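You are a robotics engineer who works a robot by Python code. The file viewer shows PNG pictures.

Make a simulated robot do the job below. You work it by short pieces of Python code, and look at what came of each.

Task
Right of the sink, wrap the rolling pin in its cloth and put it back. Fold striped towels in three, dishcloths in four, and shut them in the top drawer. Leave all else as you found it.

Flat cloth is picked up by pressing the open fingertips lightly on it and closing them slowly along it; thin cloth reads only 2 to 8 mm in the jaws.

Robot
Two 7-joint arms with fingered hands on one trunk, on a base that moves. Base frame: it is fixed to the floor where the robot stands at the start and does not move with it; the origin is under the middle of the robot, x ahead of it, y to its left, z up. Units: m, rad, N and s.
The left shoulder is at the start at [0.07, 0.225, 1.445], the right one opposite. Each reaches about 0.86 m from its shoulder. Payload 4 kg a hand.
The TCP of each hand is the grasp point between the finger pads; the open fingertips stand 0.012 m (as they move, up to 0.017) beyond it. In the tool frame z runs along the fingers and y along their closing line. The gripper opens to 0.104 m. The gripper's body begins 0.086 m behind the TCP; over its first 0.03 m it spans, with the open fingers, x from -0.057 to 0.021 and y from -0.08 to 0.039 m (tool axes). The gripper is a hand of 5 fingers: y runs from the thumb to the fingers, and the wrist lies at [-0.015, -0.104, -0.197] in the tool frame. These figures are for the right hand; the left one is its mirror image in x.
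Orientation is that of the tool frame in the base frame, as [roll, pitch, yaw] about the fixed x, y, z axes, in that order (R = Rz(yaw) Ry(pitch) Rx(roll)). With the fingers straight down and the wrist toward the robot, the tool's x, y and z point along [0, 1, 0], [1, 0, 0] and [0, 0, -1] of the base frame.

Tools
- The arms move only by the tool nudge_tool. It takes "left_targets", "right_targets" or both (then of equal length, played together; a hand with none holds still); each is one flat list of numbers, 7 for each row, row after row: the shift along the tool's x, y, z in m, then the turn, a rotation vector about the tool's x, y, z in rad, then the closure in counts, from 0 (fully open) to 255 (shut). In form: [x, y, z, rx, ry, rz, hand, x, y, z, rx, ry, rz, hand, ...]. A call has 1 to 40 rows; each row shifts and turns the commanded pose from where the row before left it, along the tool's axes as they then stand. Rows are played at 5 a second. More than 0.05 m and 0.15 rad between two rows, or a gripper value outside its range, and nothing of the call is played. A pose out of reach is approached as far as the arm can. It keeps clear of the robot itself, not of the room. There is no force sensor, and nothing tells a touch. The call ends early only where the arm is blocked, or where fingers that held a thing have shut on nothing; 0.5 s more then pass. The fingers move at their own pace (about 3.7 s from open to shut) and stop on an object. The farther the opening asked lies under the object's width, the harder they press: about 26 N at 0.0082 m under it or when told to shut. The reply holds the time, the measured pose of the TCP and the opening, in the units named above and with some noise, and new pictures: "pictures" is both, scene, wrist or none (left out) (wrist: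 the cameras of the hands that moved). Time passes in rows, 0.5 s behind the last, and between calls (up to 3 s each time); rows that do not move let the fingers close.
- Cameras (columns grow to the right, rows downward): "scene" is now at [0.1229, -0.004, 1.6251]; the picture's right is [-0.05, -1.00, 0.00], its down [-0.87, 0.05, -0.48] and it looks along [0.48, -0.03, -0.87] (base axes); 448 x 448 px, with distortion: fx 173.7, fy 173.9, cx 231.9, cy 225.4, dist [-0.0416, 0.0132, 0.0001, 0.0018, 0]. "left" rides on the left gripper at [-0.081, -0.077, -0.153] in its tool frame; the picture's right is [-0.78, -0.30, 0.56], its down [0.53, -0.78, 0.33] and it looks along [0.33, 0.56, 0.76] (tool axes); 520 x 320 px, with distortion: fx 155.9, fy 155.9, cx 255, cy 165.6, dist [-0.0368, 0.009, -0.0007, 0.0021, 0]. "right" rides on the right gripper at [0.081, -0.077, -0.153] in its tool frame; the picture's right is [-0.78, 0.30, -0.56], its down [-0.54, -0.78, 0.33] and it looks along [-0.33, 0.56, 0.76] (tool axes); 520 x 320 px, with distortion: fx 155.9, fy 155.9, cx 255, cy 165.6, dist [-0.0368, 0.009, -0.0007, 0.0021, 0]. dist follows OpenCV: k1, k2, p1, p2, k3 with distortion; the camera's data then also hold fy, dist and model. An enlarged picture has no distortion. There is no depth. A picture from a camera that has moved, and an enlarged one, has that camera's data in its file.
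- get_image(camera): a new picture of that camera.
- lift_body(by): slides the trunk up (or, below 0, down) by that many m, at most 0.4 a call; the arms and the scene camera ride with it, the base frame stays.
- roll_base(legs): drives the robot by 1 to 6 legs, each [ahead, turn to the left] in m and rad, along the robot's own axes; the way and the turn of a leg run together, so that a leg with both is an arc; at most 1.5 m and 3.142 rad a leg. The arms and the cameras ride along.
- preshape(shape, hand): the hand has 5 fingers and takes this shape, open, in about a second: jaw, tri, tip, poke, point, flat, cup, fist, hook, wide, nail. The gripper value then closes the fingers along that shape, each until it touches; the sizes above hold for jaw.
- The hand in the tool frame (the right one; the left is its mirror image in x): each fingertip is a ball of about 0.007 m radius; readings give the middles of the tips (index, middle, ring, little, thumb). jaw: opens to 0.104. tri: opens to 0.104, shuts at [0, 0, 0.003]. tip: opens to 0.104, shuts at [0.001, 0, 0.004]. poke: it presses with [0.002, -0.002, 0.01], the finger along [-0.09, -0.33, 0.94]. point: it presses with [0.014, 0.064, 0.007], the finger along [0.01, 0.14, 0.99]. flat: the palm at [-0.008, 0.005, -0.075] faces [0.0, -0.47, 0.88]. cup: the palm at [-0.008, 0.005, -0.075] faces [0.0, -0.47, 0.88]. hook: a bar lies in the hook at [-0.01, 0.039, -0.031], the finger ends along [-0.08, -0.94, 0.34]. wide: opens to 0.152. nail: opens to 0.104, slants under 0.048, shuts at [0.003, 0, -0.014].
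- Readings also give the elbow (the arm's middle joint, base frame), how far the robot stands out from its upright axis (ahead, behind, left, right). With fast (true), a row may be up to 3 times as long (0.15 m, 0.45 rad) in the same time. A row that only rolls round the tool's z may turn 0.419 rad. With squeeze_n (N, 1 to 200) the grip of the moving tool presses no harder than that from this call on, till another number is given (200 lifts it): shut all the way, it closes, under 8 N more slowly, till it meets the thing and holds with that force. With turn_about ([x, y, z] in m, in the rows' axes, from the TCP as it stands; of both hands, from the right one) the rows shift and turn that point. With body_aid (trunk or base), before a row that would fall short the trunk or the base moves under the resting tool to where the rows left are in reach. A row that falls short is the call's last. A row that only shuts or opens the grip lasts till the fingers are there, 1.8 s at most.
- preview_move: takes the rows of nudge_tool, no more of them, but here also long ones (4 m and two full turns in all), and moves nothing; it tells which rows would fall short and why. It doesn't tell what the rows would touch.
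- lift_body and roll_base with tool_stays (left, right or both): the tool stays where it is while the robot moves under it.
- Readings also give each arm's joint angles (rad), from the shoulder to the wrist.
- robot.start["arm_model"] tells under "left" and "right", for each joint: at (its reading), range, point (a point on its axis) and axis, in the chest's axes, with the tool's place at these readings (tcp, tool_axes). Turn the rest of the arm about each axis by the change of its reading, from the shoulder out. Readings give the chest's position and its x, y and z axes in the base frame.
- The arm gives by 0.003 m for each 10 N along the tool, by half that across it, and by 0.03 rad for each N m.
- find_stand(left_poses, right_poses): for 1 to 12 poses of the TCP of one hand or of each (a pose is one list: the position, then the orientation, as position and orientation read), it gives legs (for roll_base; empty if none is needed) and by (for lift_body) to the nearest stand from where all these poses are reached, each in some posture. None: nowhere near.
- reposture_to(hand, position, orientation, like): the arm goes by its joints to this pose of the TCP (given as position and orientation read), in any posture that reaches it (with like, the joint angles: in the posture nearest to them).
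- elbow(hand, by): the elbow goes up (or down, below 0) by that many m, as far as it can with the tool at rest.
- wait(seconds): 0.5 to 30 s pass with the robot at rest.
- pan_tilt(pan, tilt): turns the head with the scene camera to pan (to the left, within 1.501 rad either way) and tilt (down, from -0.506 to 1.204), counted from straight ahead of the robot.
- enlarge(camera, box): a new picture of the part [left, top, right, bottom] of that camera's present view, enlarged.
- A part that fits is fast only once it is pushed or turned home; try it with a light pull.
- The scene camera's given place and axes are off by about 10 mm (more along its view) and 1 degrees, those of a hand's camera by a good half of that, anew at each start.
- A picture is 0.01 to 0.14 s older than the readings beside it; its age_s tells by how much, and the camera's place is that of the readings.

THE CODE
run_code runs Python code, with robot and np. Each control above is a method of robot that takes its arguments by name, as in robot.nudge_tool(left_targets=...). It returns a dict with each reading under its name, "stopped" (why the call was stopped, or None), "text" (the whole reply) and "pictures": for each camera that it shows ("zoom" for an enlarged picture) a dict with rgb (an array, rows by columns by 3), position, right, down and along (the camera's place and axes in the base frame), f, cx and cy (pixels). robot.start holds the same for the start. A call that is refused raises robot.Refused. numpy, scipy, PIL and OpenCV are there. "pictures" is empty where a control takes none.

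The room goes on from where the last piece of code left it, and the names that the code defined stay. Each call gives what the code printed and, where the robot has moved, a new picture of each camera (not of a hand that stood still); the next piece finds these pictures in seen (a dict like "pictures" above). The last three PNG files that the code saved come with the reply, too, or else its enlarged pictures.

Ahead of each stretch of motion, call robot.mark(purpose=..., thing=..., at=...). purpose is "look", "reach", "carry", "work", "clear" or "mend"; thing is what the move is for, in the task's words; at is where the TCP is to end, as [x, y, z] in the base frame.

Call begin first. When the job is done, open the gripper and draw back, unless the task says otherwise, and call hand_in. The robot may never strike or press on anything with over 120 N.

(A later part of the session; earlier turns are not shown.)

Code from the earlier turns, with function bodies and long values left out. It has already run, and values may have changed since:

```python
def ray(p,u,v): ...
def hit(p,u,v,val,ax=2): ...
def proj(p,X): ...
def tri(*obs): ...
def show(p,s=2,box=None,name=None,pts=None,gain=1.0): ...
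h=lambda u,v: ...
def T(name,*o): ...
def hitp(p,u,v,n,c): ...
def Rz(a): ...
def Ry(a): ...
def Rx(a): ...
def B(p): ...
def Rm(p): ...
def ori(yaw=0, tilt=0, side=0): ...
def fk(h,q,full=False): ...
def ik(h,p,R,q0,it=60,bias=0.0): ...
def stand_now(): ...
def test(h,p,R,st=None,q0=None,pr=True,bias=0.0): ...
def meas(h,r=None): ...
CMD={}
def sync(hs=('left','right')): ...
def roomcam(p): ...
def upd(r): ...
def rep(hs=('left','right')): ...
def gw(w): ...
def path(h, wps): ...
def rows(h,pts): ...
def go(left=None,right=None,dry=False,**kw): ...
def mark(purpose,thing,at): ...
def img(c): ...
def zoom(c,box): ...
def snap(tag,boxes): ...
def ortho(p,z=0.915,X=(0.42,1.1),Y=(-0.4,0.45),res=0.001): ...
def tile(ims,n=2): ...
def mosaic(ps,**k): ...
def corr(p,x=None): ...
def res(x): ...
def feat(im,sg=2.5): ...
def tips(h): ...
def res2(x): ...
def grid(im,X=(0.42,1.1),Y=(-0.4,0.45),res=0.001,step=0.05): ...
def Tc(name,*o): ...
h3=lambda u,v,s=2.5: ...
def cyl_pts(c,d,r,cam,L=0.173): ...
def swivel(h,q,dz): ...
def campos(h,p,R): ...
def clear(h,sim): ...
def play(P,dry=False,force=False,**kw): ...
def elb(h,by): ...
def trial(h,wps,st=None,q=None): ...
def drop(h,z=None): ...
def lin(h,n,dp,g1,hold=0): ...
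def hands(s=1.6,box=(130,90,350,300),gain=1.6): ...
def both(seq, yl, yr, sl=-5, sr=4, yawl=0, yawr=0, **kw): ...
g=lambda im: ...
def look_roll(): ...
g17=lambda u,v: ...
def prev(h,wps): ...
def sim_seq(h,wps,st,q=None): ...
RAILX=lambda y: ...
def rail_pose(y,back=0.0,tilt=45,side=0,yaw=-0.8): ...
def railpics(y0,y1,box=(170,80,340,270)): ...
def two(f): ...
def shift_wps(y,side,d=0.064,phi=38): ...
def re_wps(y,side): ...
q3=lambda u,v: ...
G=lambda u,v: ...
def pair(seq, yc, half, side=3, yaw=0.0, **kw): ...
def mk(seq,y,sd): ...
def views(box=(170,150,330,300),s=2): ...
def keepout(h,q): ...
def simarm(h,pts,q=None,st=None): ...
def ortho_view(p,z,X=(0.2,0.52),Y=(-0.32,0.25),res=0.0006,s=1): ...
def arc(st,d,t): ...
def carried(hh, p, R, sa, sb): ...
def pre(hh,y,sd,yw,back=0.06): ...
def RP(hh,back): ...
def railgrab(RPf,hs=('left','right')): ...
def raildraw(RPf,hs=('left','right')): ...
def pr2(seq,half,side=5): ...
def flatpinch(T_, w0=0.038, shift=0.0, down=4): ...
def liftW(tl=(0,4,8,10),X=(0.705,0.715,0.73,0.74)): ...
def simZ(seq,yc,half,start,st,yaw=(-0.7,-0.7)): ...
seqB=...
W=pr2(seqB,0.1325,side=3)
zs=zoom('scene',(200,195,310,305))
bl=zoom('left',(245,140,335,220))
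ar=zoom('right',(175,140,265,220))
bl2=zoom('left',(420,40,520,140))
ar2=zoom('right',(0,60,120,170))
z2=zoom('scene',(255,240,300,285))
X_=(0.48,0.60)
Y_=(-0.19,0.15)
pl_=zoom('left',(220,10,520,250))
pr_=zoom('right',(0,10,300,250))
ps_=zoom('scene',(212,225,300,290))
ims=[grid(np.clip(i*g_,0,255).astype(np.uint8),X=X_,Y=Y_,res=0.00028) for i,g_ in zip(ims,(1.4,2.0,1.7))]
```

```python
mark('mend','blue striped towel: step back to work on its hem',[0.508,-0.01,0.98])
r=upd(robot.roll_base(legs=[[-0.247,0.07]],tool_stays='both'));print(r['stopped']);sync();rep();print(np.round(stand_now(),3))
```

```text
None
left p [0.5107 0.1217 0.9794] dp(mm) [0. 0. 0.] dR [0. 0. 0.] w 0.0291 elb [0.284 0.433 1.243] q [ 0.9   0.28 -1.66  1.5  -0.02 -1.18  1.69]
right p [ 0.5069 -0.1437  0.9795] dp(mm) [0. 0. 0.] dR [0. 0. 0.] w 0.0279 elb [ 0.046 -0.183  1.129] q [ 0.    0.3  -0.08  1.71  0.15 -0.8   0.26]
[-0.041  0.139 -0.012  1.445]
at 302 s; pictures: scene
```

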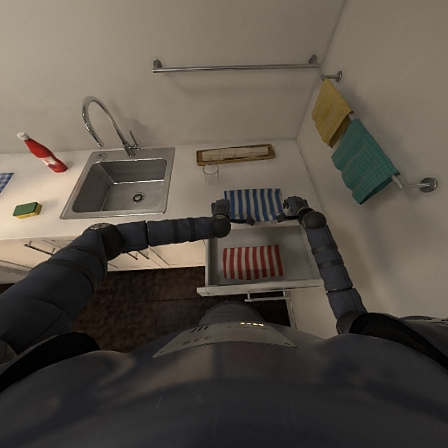

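```python
sync()
def spread(T_,w0,w1,n,side,z,tilt0=-1,tilt1=-0.5,move=0.0):
    # T_: {hand:(thumb X, Y)}; the thumb stays (or moves by `move`) while the jaw goes from w0 to w1
    P={}
    for hh,(xt,y) in T_.items():
        sg=1 if hh=='left' else -1;pts=[]
        for i in range(n+1):
            k=i/n;w=w0+(w1-w0)*k
            pts.append((np.array([xt+move*k+w/2+0.007,y,z]),ori(-0.7,tilt0+(tilt1-tilt0)*k,-side*sg),max(0.,gw(w))))
        P[hh]=pts
    return P
S1=spread({'left':(0.541,0.07),'right':(0.538,-0.12)},0.03,0.10,14,6.5,0.9245)
W={hh:[(5,S1[hh][0][0]+[-0.003,0,0.028],S1[hh][0][1],S1[hh][0][2]),(4,*S1[hh][0])] for hh in S1}
go(dry=True,**W)
mark('mend','blue striped towel: flatten the curled hem',[0.562,-0.025,0.9245])
go(**W)
print(tips('left'));print(tips('right'))
b,a=hands()
```

```text
left wall 0.414 rail 0.353 ikerr 0.000 end elbow [0.2968 0.3379 1.2489] q [ 0.94 -0.01 -1.59  0.88  0.42 -0.83  1.39] min|q6| 0.83
right wall 0.116 rail 0.079 ikerr 0.000 end elbow [ 0.1501 -0.1751  1.1509] q [ 0.34  0.28 -0.2   1.24  0.37 -0.9   0.12] min|q6| 0.82
cam gap 0.06370760902766835
left rows 9 step 0.022 turn 0.081
right rows 9 step 0.017 turn 0.084
every row is in reach
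left p [0.5625 0.0702 0.9254] dp(mm) [-0.5  0.2  0.9] dR [-0.002  0.    -0.004] w 0.0295 elb [0.296 0.339 1.249] q [ 0.94 -0.   -1.58  0.88  0.42 -0.83  1.39]
right p [ 0.5601 -0.1203  0.9252] dp(mm) [ 0.1 -0.3  0.7] dR [-0.    -0.002 -0.002] w 0.0291 elb [ 0.15  -0.175  1.151] q [ 0.34  0.28 -0.2   1.24  0.37 -0.9   0.12]
[[0.5844 0.0636 0.9219]
 [0.584  0.0802 0.9191]
 [0.586  0.0967 0.9219]
 [0.587  0.114  0.9318]
 [0.5399 0.0704 0.9222]]
[[ 0.582  -0.1142  0.9216]
 [ 0.5811 -0.131   0.9197]
 [ 0.5828 -0.1477  0.9218]
 [ 0.5837 -0.1644  0.9322]
 [ 0.5373 -0.1201  0.9234]]
at 305 s; pictures: scene, right, left, v190.png
```

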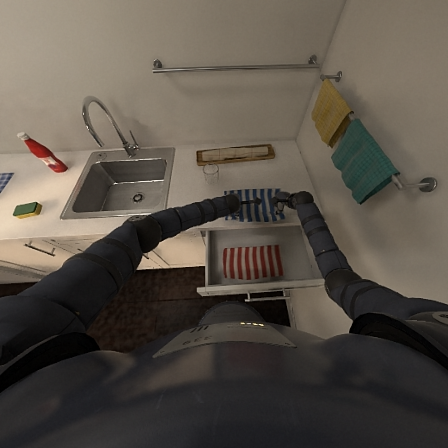

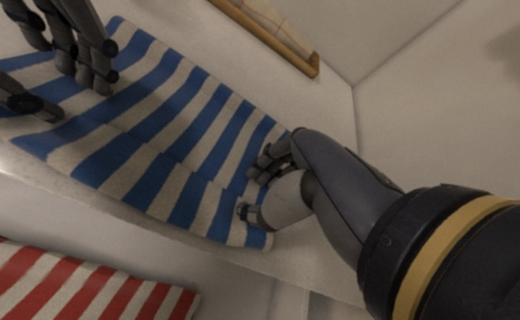

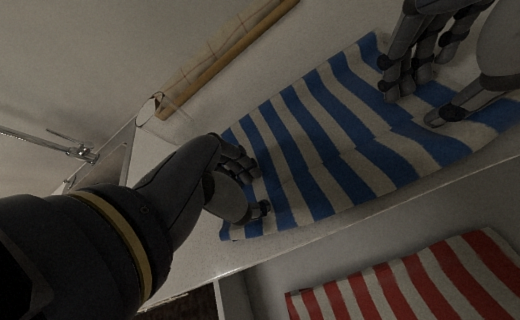

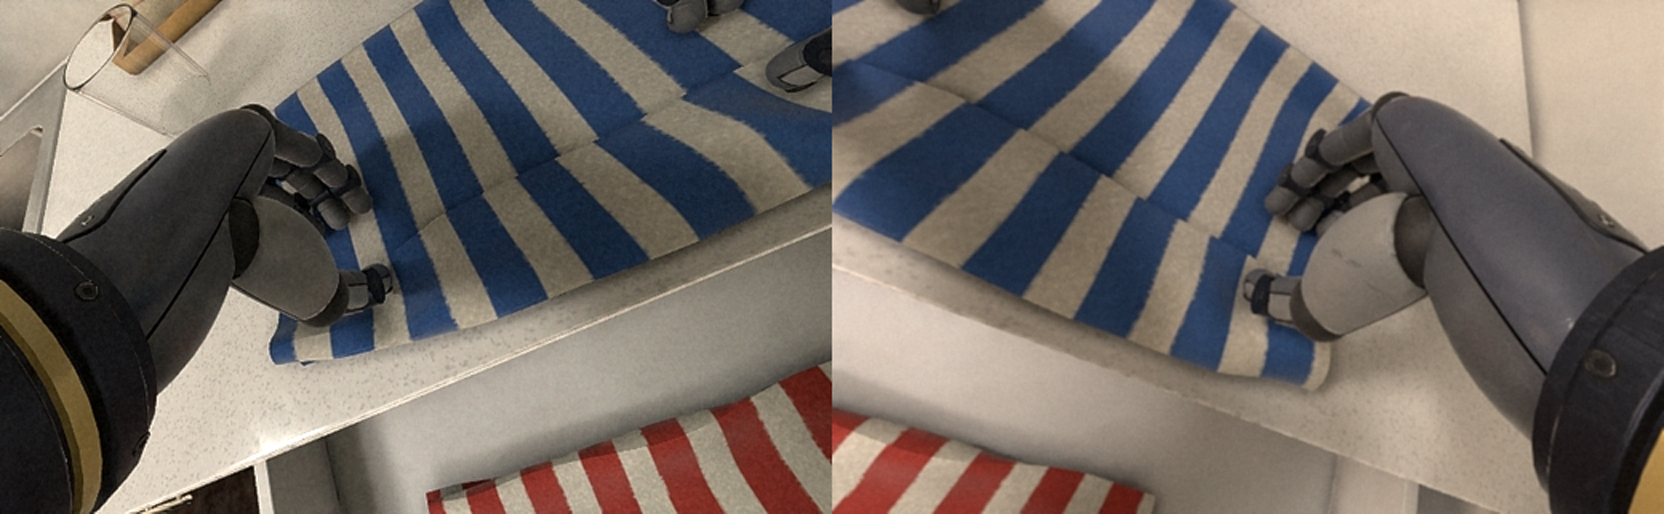

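```python
mark('mend','blue striped towel: flatten the curled hem',[0.597,-0.025,0.9245])
play({hh:S1[hh][1:]+[S1[hh][-1]] for hh in S1})
print(tips('left'));print(tips('right'))
b,a=hands()
zs=zoom('scene',(205,165,305,245));show(zs,1.6,gain=1.5)
```

```text
left p [0.5975 0.0693 0.9244] dp(mm) [-0.5 -0.7 -0.1] dR [-0.004 -0.    -0.004] w 0.0967 elb [0.297 0.304 1.257] q [ 0.96 -0.11 -1.55  0.63  0.5  -0.7   1.26]
right p [ 0.5946 -0.1209  0.9243] dp(mm) [-0.4 -0.9 -0.2] dR [-0.002 -0.005 -0.002] w 0.102 elb [ 0.183 -0.167  1.165] q [ 0.45  0.25 -0.22  1.07  0.38 -0.84  0.08]
[[0.6542 0.0616 0.9203]
 [0.658  0.0783 0.9191]
 [0.6549 0.0962 0.92  ]
 [0.6534 0.1134 0.937 ]
 [0.5393 0.0703 0.9229]]
[[ 0.6516 -0.1143  0.9202]
 [ 0.6541 -0.1324  0.9201]
 [ 0.6522 -0.1494  0.9191]
 [ 0.6502 -0.1661  0.9371]
 [ 0.5366 -0.1198  0.9223]]
at 308 s; pictures: scene, right, left, v191.png, v192.png
```

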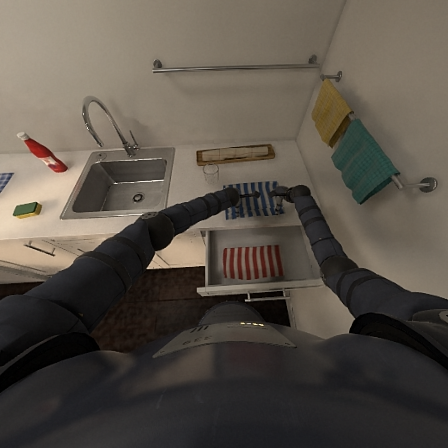

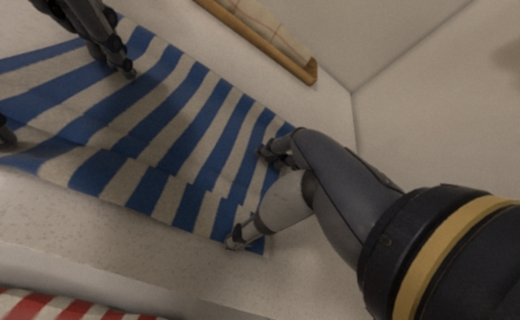

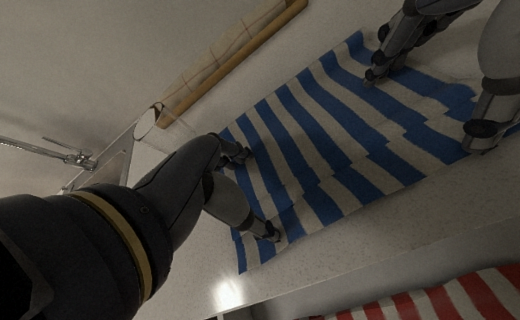

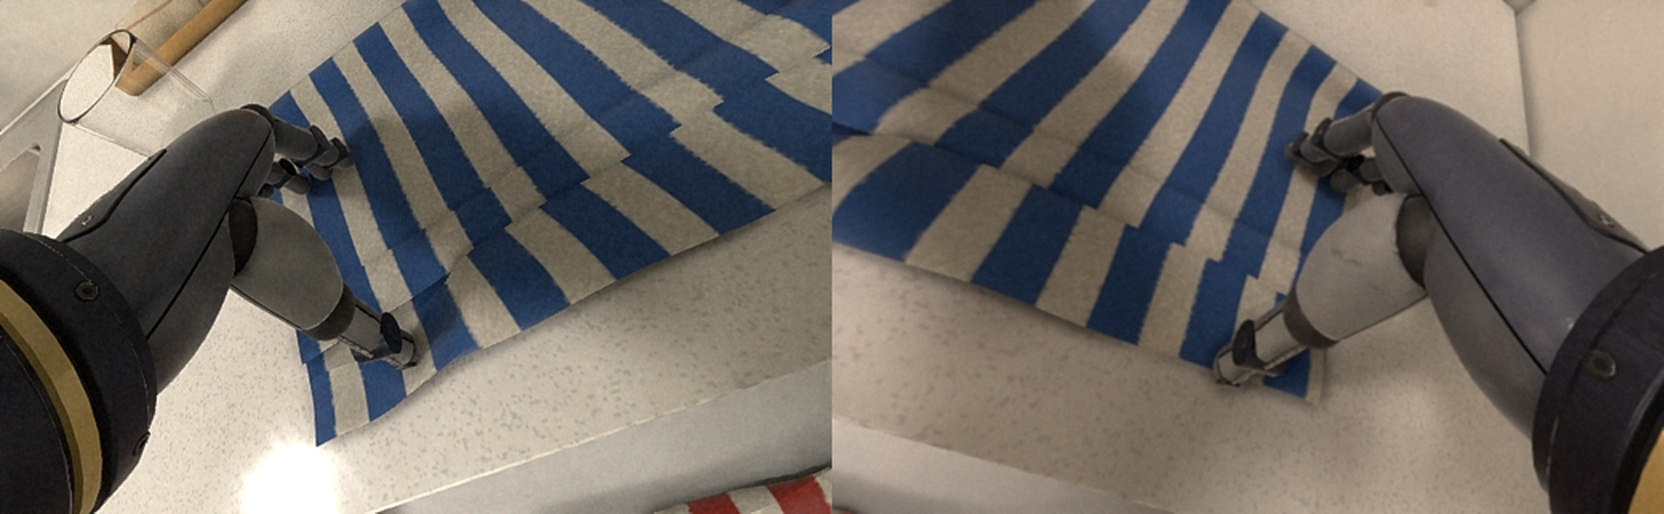

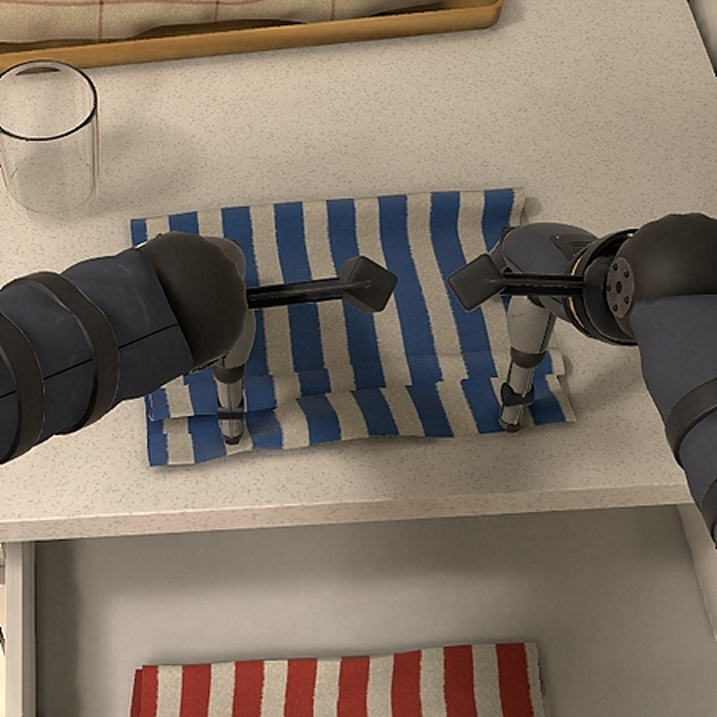

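```python
def orthos(z,X_,Y_,res=0.0003,boxes=((212,170,300,240),(200,20,520,300),(0,20,320,300))):
    ps=[zoom(c,bx) for c,bx in zip(('scene','left','right'),boxes)]
    ims=[ortho(corr(p),z=z,X=X_,Y=Y_,res=res) for p in ps]
    ims=[grid(np.clip(i*g_,0,255).astype(np.uint8),X=X_,Y=Y_,res=res) for i,g_ in zip(ims,(1.5,2.2,1.8))]
    show(np.vstack(ims),1);return ps
ps=orthos(0.915,(0.51,0.64),(-0.20,0.15),0.00028)
bl=zoom('left',(215,160,335,280));ar=zoom('right',(165,150,285,270))
show(np.hstack([bl['rgb'],ar['rgb']]),1.7,gain=2.3)
```

```text
at 308 s; pictures: v193.png, v194.png
```

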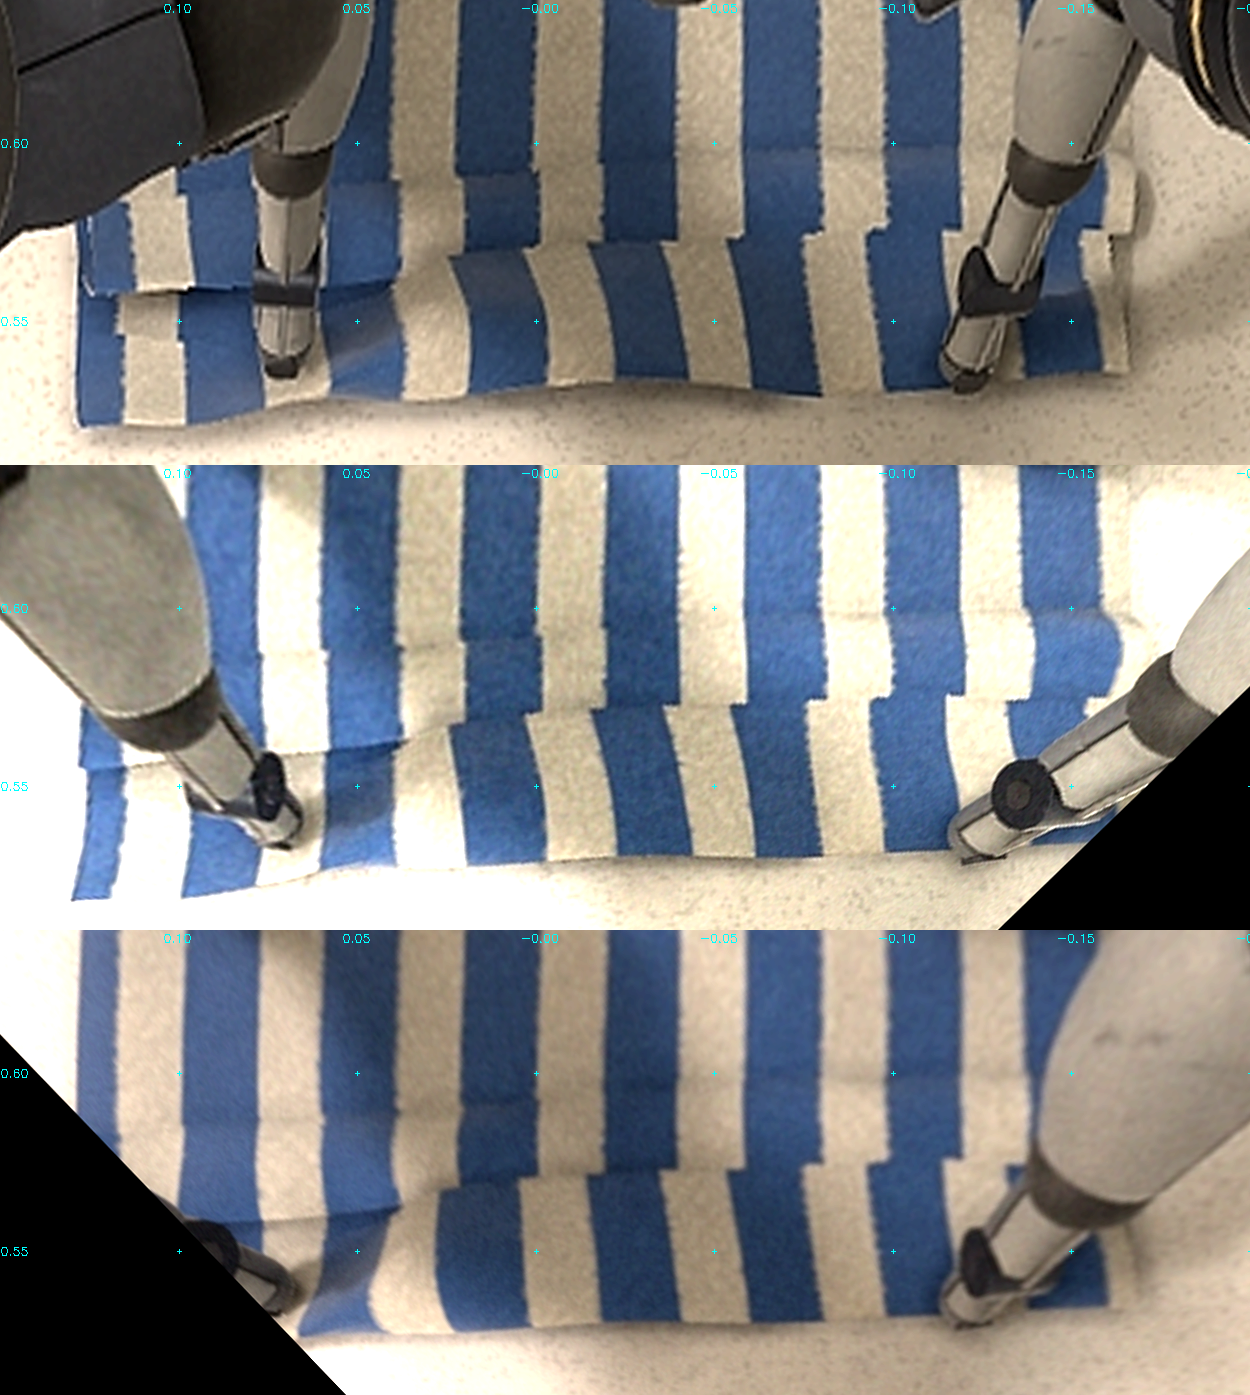

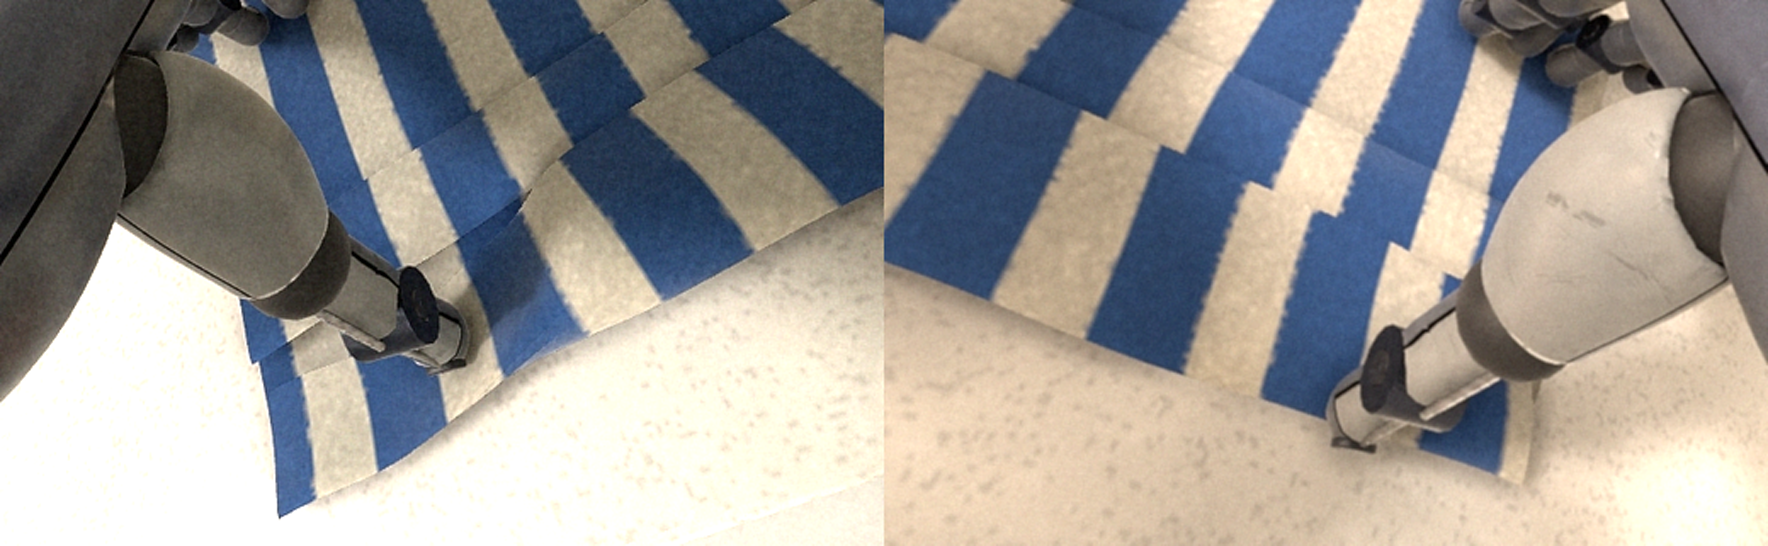

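```python
S2=spread({'left':(0.533,0.108),'right':(0.548,-0.146)},0.05,0.102,11,1.0,0.9226,tilt0=1.3,tilt1=1.0)
W={}
for hh in S2:
    p,R=CMD[hh]
    W[hh]=[(2,p+[0,0,0.018],R,None),(6,S2[hh][0][0]+[0,0,0.018],S2[hh][0][1],S2[hh][0][2]),(1,S2[hh][0][0]+[0,0,0.016],None,None),(3,*S2[hh][0]),(1,*S2[hh][0])]
go(dry=True,**W)
mark('mend','blue striped towel: bare the lower hem',[0.6,-0.02,0.9226])
go(**W)
print(tips('left'));print(tips('right'))
ps=orthos(0.915,(0.51,0.64),(-0.20,0.15),0.00028)
```

```text
left wall 0.414 rail 0.354 ikerr 0.000 end elbow [0.2969 0.36   1.2481] q [ 0.94  0.06 -1.61  0.96  0.34 -0.9   1.41] min|q6| 0.74
right wall 0.123 rail 0.077 ikerr 0.000 end elbow [ 0.1634 -0.1772  1.158 ] q [ 0.39  0.29 -0.22  1.16  0.3  -0.83  0.11] min|q6| 0.83
cam gap 0.06370762770904952
left rows 13 step 0.012 turn 0.024
right rows 13 step 0.009 turn 0.024
every row is in reach
left p [0.5643 0.1069 0.9242] dp(mm) [-0.7 -1.1  1.6] dR [-0.006  0.    -0.002] w 0.049 elb [0.297 0.36  1.249] q [ 0.94  0.06 -1.61  0.96  0.34 -0.9   1.41]
right p [ 0.5799 -0.1466  0.9244] dp(mm) [-0.1 -0.6  1.8] dR [ 0.004 -0.004 -0.002] w 0.0493 elb [ 0.164 -0.178  1.158] q [ 0.39  0.29 -0.22  1.16  0.3  -0.83  0.11]
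[[0.5956 0.1    0.9212]
 [0.5961 0.1173 0.9205]
 [0.5984 0.1343 0.9241]
 [0.5995 0.1492 0.9357]
 [0.5321 0.1074 0.9212]]
[[ 0.6126 -0.142   0.9212]
 [ 0.6121 -0.1578  0.921 ]
 [ 0.6127 -0.1744  0.9234]
 [ 0.6139 -0.189   0.9372]
 [ 0.5479 -0.1461  0.9207]]
at 311 s; pictures: scene, right, left, v195.png
```

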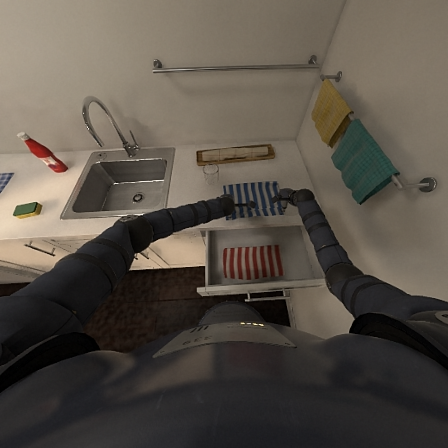

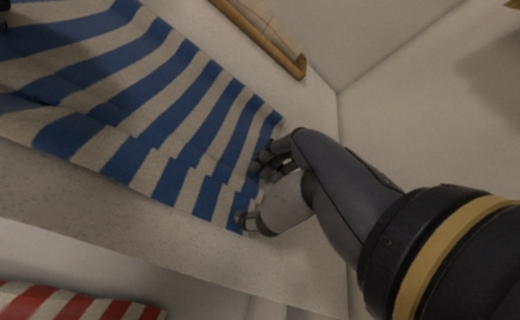

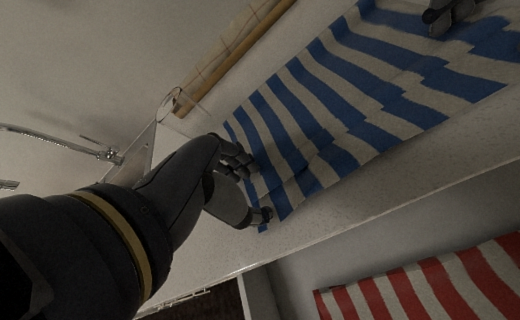

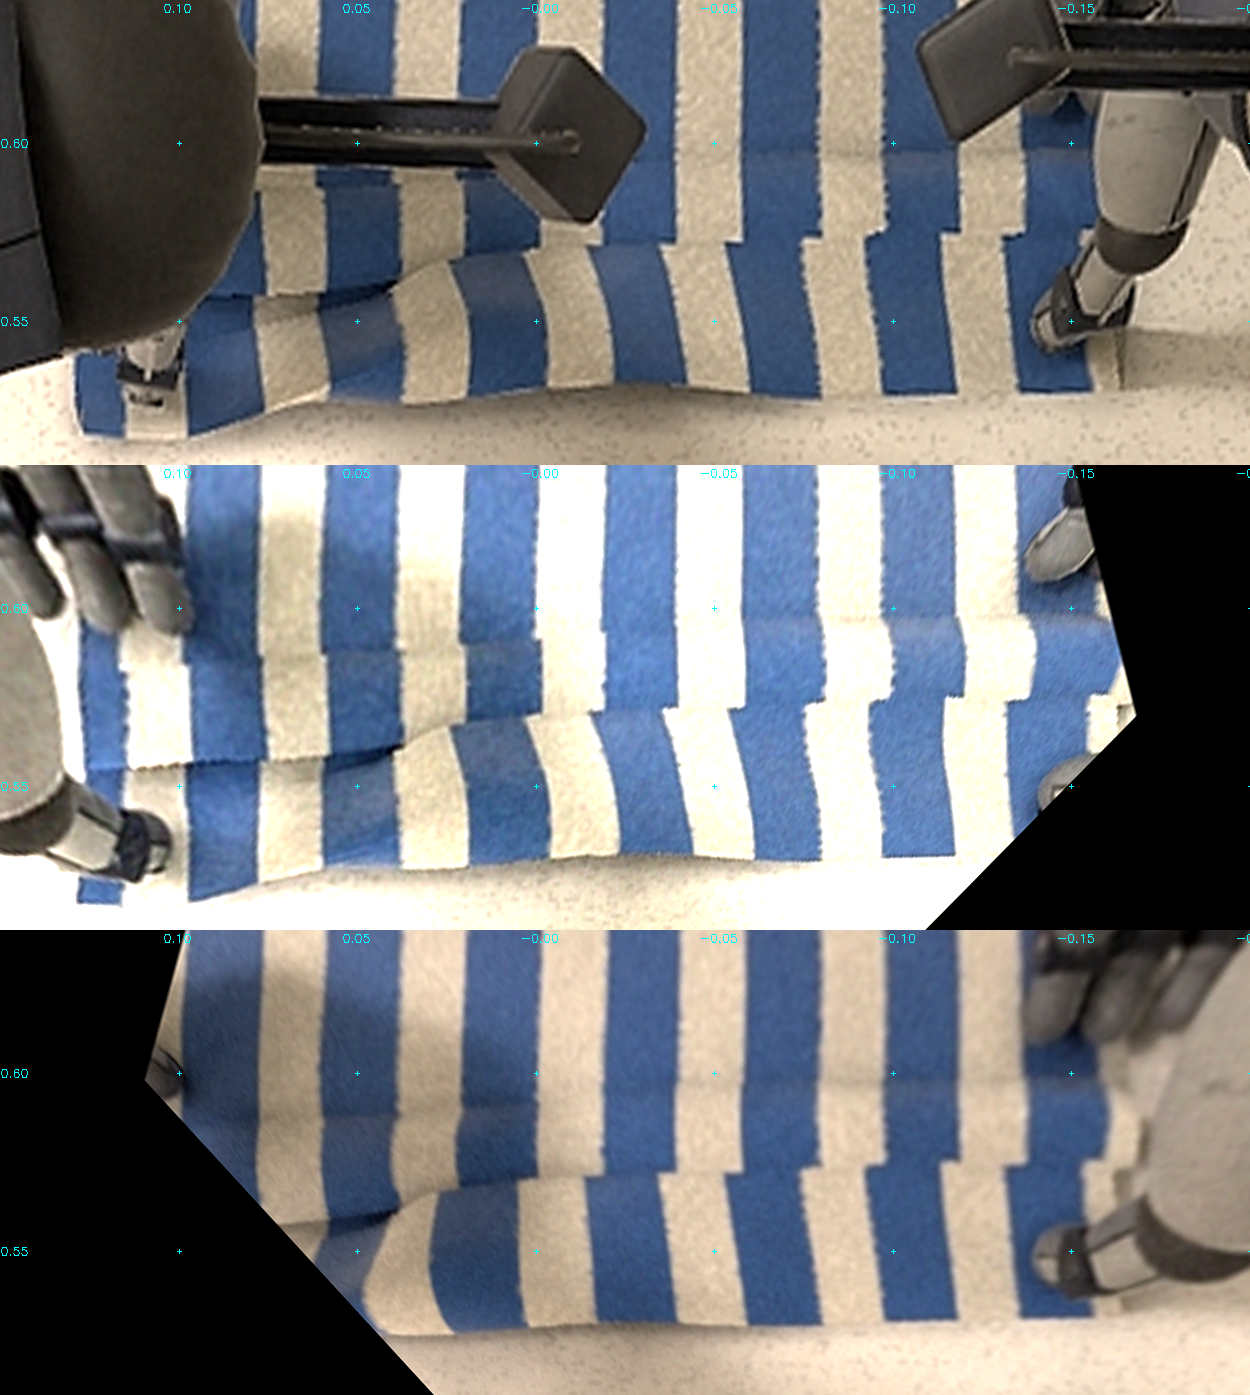

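```python
play({hh:[(p+[0,0,0.0005],R,g_) for p,R,g_ in S2[hh][1:]+[S2[hh][-1]]] for hh in S2})
print(tips('left'));print(tips('right'))
ps=orthos(0.915,(0.50,0.68),(-0.20,0.15),0.00032)
b,a=hands()
```

```text
left p [0.5909 0.1074 0.9237] dp(mm) [-0.1 -0.6  0.6] dR [-0.006 -0.005 -0.   ] w 0.0952 elb [0.3   0.339 1.254] q [ 0.96  0.   -1.59  0.8   0.39 -0.82  1.33]
right p [ 0.6058 -0.1472  0.9232] dp(mm) [-0.2 -1.2  0.1] dR [ 0.004 -0.    -0.002] w 0.0977 elb [ 0.192 -0.17   1.171] q [ 0.49  0.26 -0.23  1.01  0.32 -0.8   0.07]
[[0.6491 0.1004 0.9214]
 [0.6493 0.1171 0.9214]
 [0.6505 0.1339 0.9246]
 [0.648  0.1503 0.9432]
 [0.5331 0.108  0.9203]]
[[ 0.6641 -0.1421  0.9218]
 [ 0.6646 -0.1586  0.9199]
 [ 0.664  -0.1756  0.9239]
 [ 0.6619 -0.1909  0.9421]
 [ 0.5466 -0.1461  0.9197]]
at 316 s; pictures: scene, right, left, v196.png, v197.png
```

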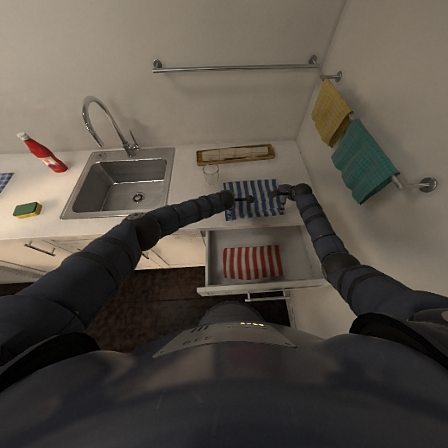

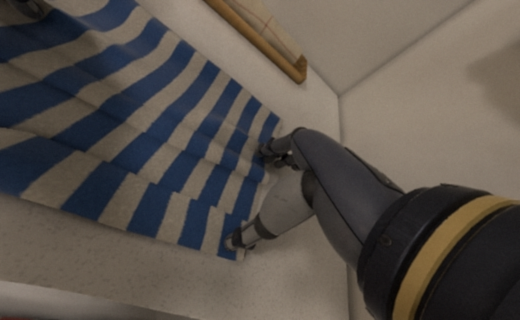

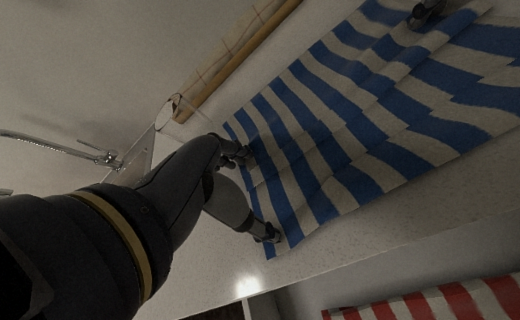

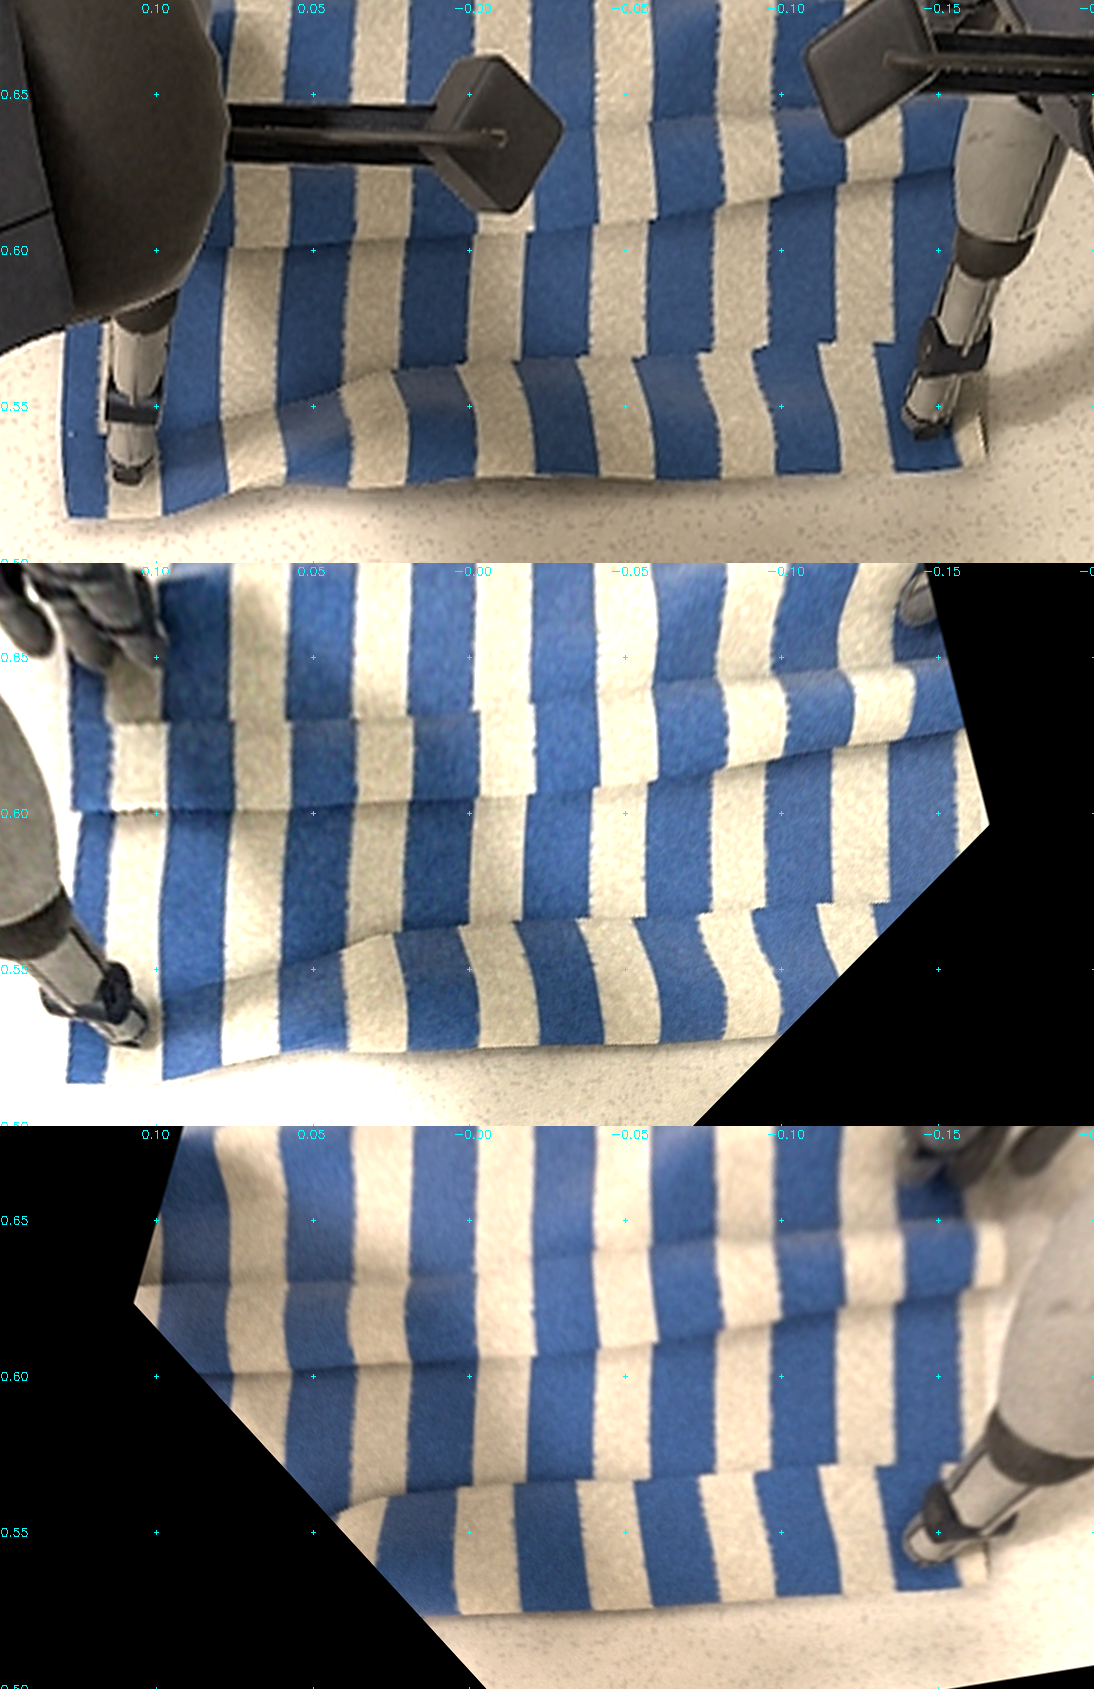

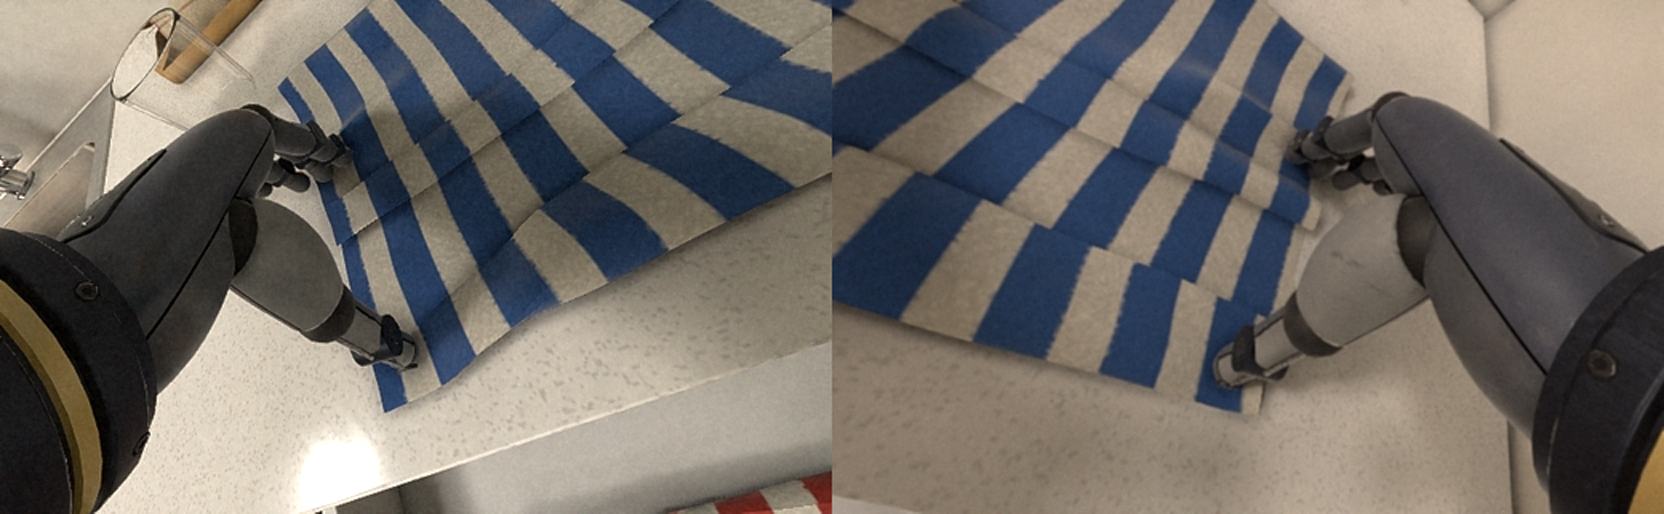

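```python
S3=spread({'left':(0.520,0.110),'right':(0.536,-0.148)},0.048,0.016,9,1.0,0.9222,tilt0=0.3,tilt1=0.3,move=0.052)
W={}
for hh in S3:
    p,R=CMD[hh]
    W[hh]=[(2,p+[0,0,0.016],R,None),(7,S3[hh][0][0]+[0,0,0.016],S3[hh][0][1],S3[hh][0][2]),(1,S3[hh][0][0]+[0,0,0.014],None,None),(3,*S3[hh][0]),(1,*S3[hh][0])]
mark('mend','blue striped towel: open the creased hem',[0.595,-0.02,0.9222])
go(**W)
ps=orthos(0.915,(0.50,0.68),(-0.20,0.15),0.00032)
```

```text
left p [0.5507 0.1094 0.9236] dp(mm) [-0.3 -0.6  1.4] dR [-0.004 -0.003 -0.   ] w 0.0477 elb [0.296 0.37  1.246] q [ 0.93  0.09 -1.61  1.04  0.34 -0.94  1.43]
right p [ 0.5673 -0.1486  0.9235] dp(mm) [ 0.3 -0.6  1.3] dR [ 0.004 -0.003 -0.002] w 0.0477 elb [ 0.153 -0.182  1.154] q [ 0.36  0.3  -0.22  1.21  0.3  -0.86  0.11]
at 319 s; pictures: scene, right, left, v198.png
```

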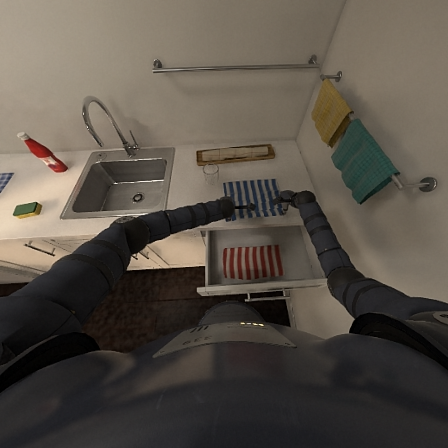

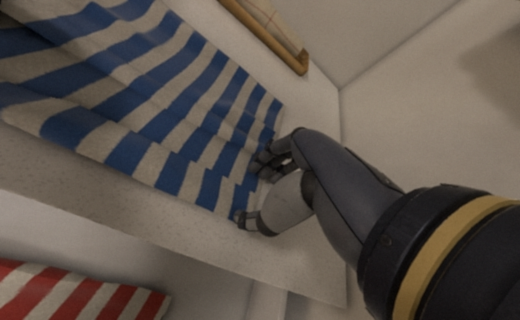

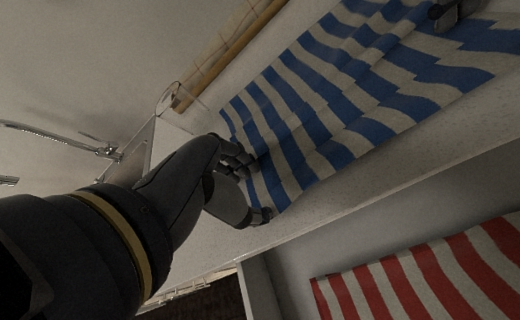

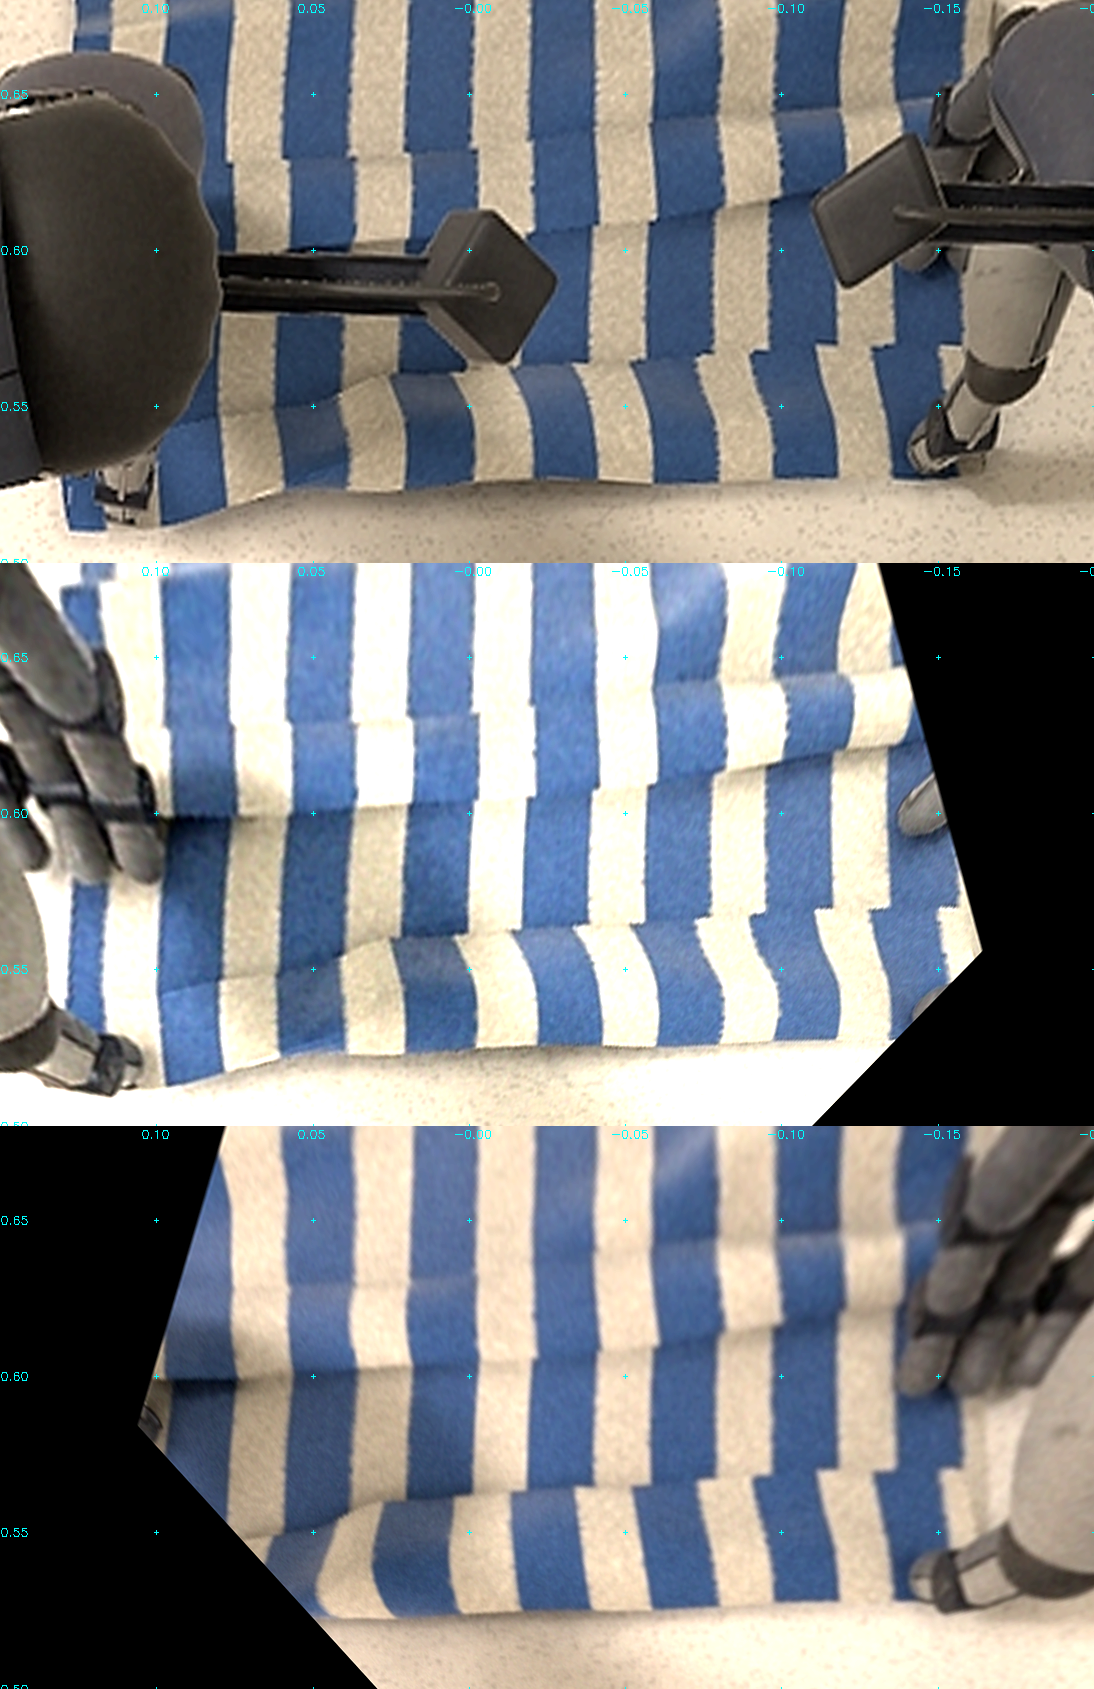

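```python
play({hh:[(p+[0,0,0.0003],R,g_) for p,R,g_ in S3[hh][1:]+[S3[hh][-1]]*2] for hh in S3},squeeze_n=6)
print(tips('left'));print(tips('right'))
b,a=hands()
ps=orthos(0.915,(0.52,0.70),(-0.20,0.15),0.00032)
```

```text
left p [0.5866 0.1086 0.9234] dp(mm) [-0.4 -1.4  0.9] dR [-0.004 -0.003 -0.   ] w 0.0146 elb [0.3   0.343 1.253] q [ 0.95  0.01 -1.58  0.83  0.41 -0.84  1.32]
right p [ 0.603  -0.1492  0.9225] dp(mm) [-0.  -1.2  0. ] dR [ 0.004 -0.003 -0.002] w 0.0177 elb [ 0.19  -0.172  1.17 ] q [ 0.48  0.27 -0.23  1.02  0.32 -0.81  0.07]
[[0.5999 0.1027 0.9204]
 [0.5998 0.1185 0.9205]
 [0.5985 0.1368 0.9232]
 [0.6004 0.1516 0.9354]
 [0.5779 0.1072 0.923 ]]
[[ 0.6159 -0.1431  0.9199]
 [ 0.6187 -0.1603  0.9197]
 [ 0.615  -0.1767  0.9213]
 [ 0.6161 -0.192   0.935 ]
 [ 0.5912 -0.1481  0.9197]]
at 322 s; pictures: scene, right, left, v199.png, v200.png
```

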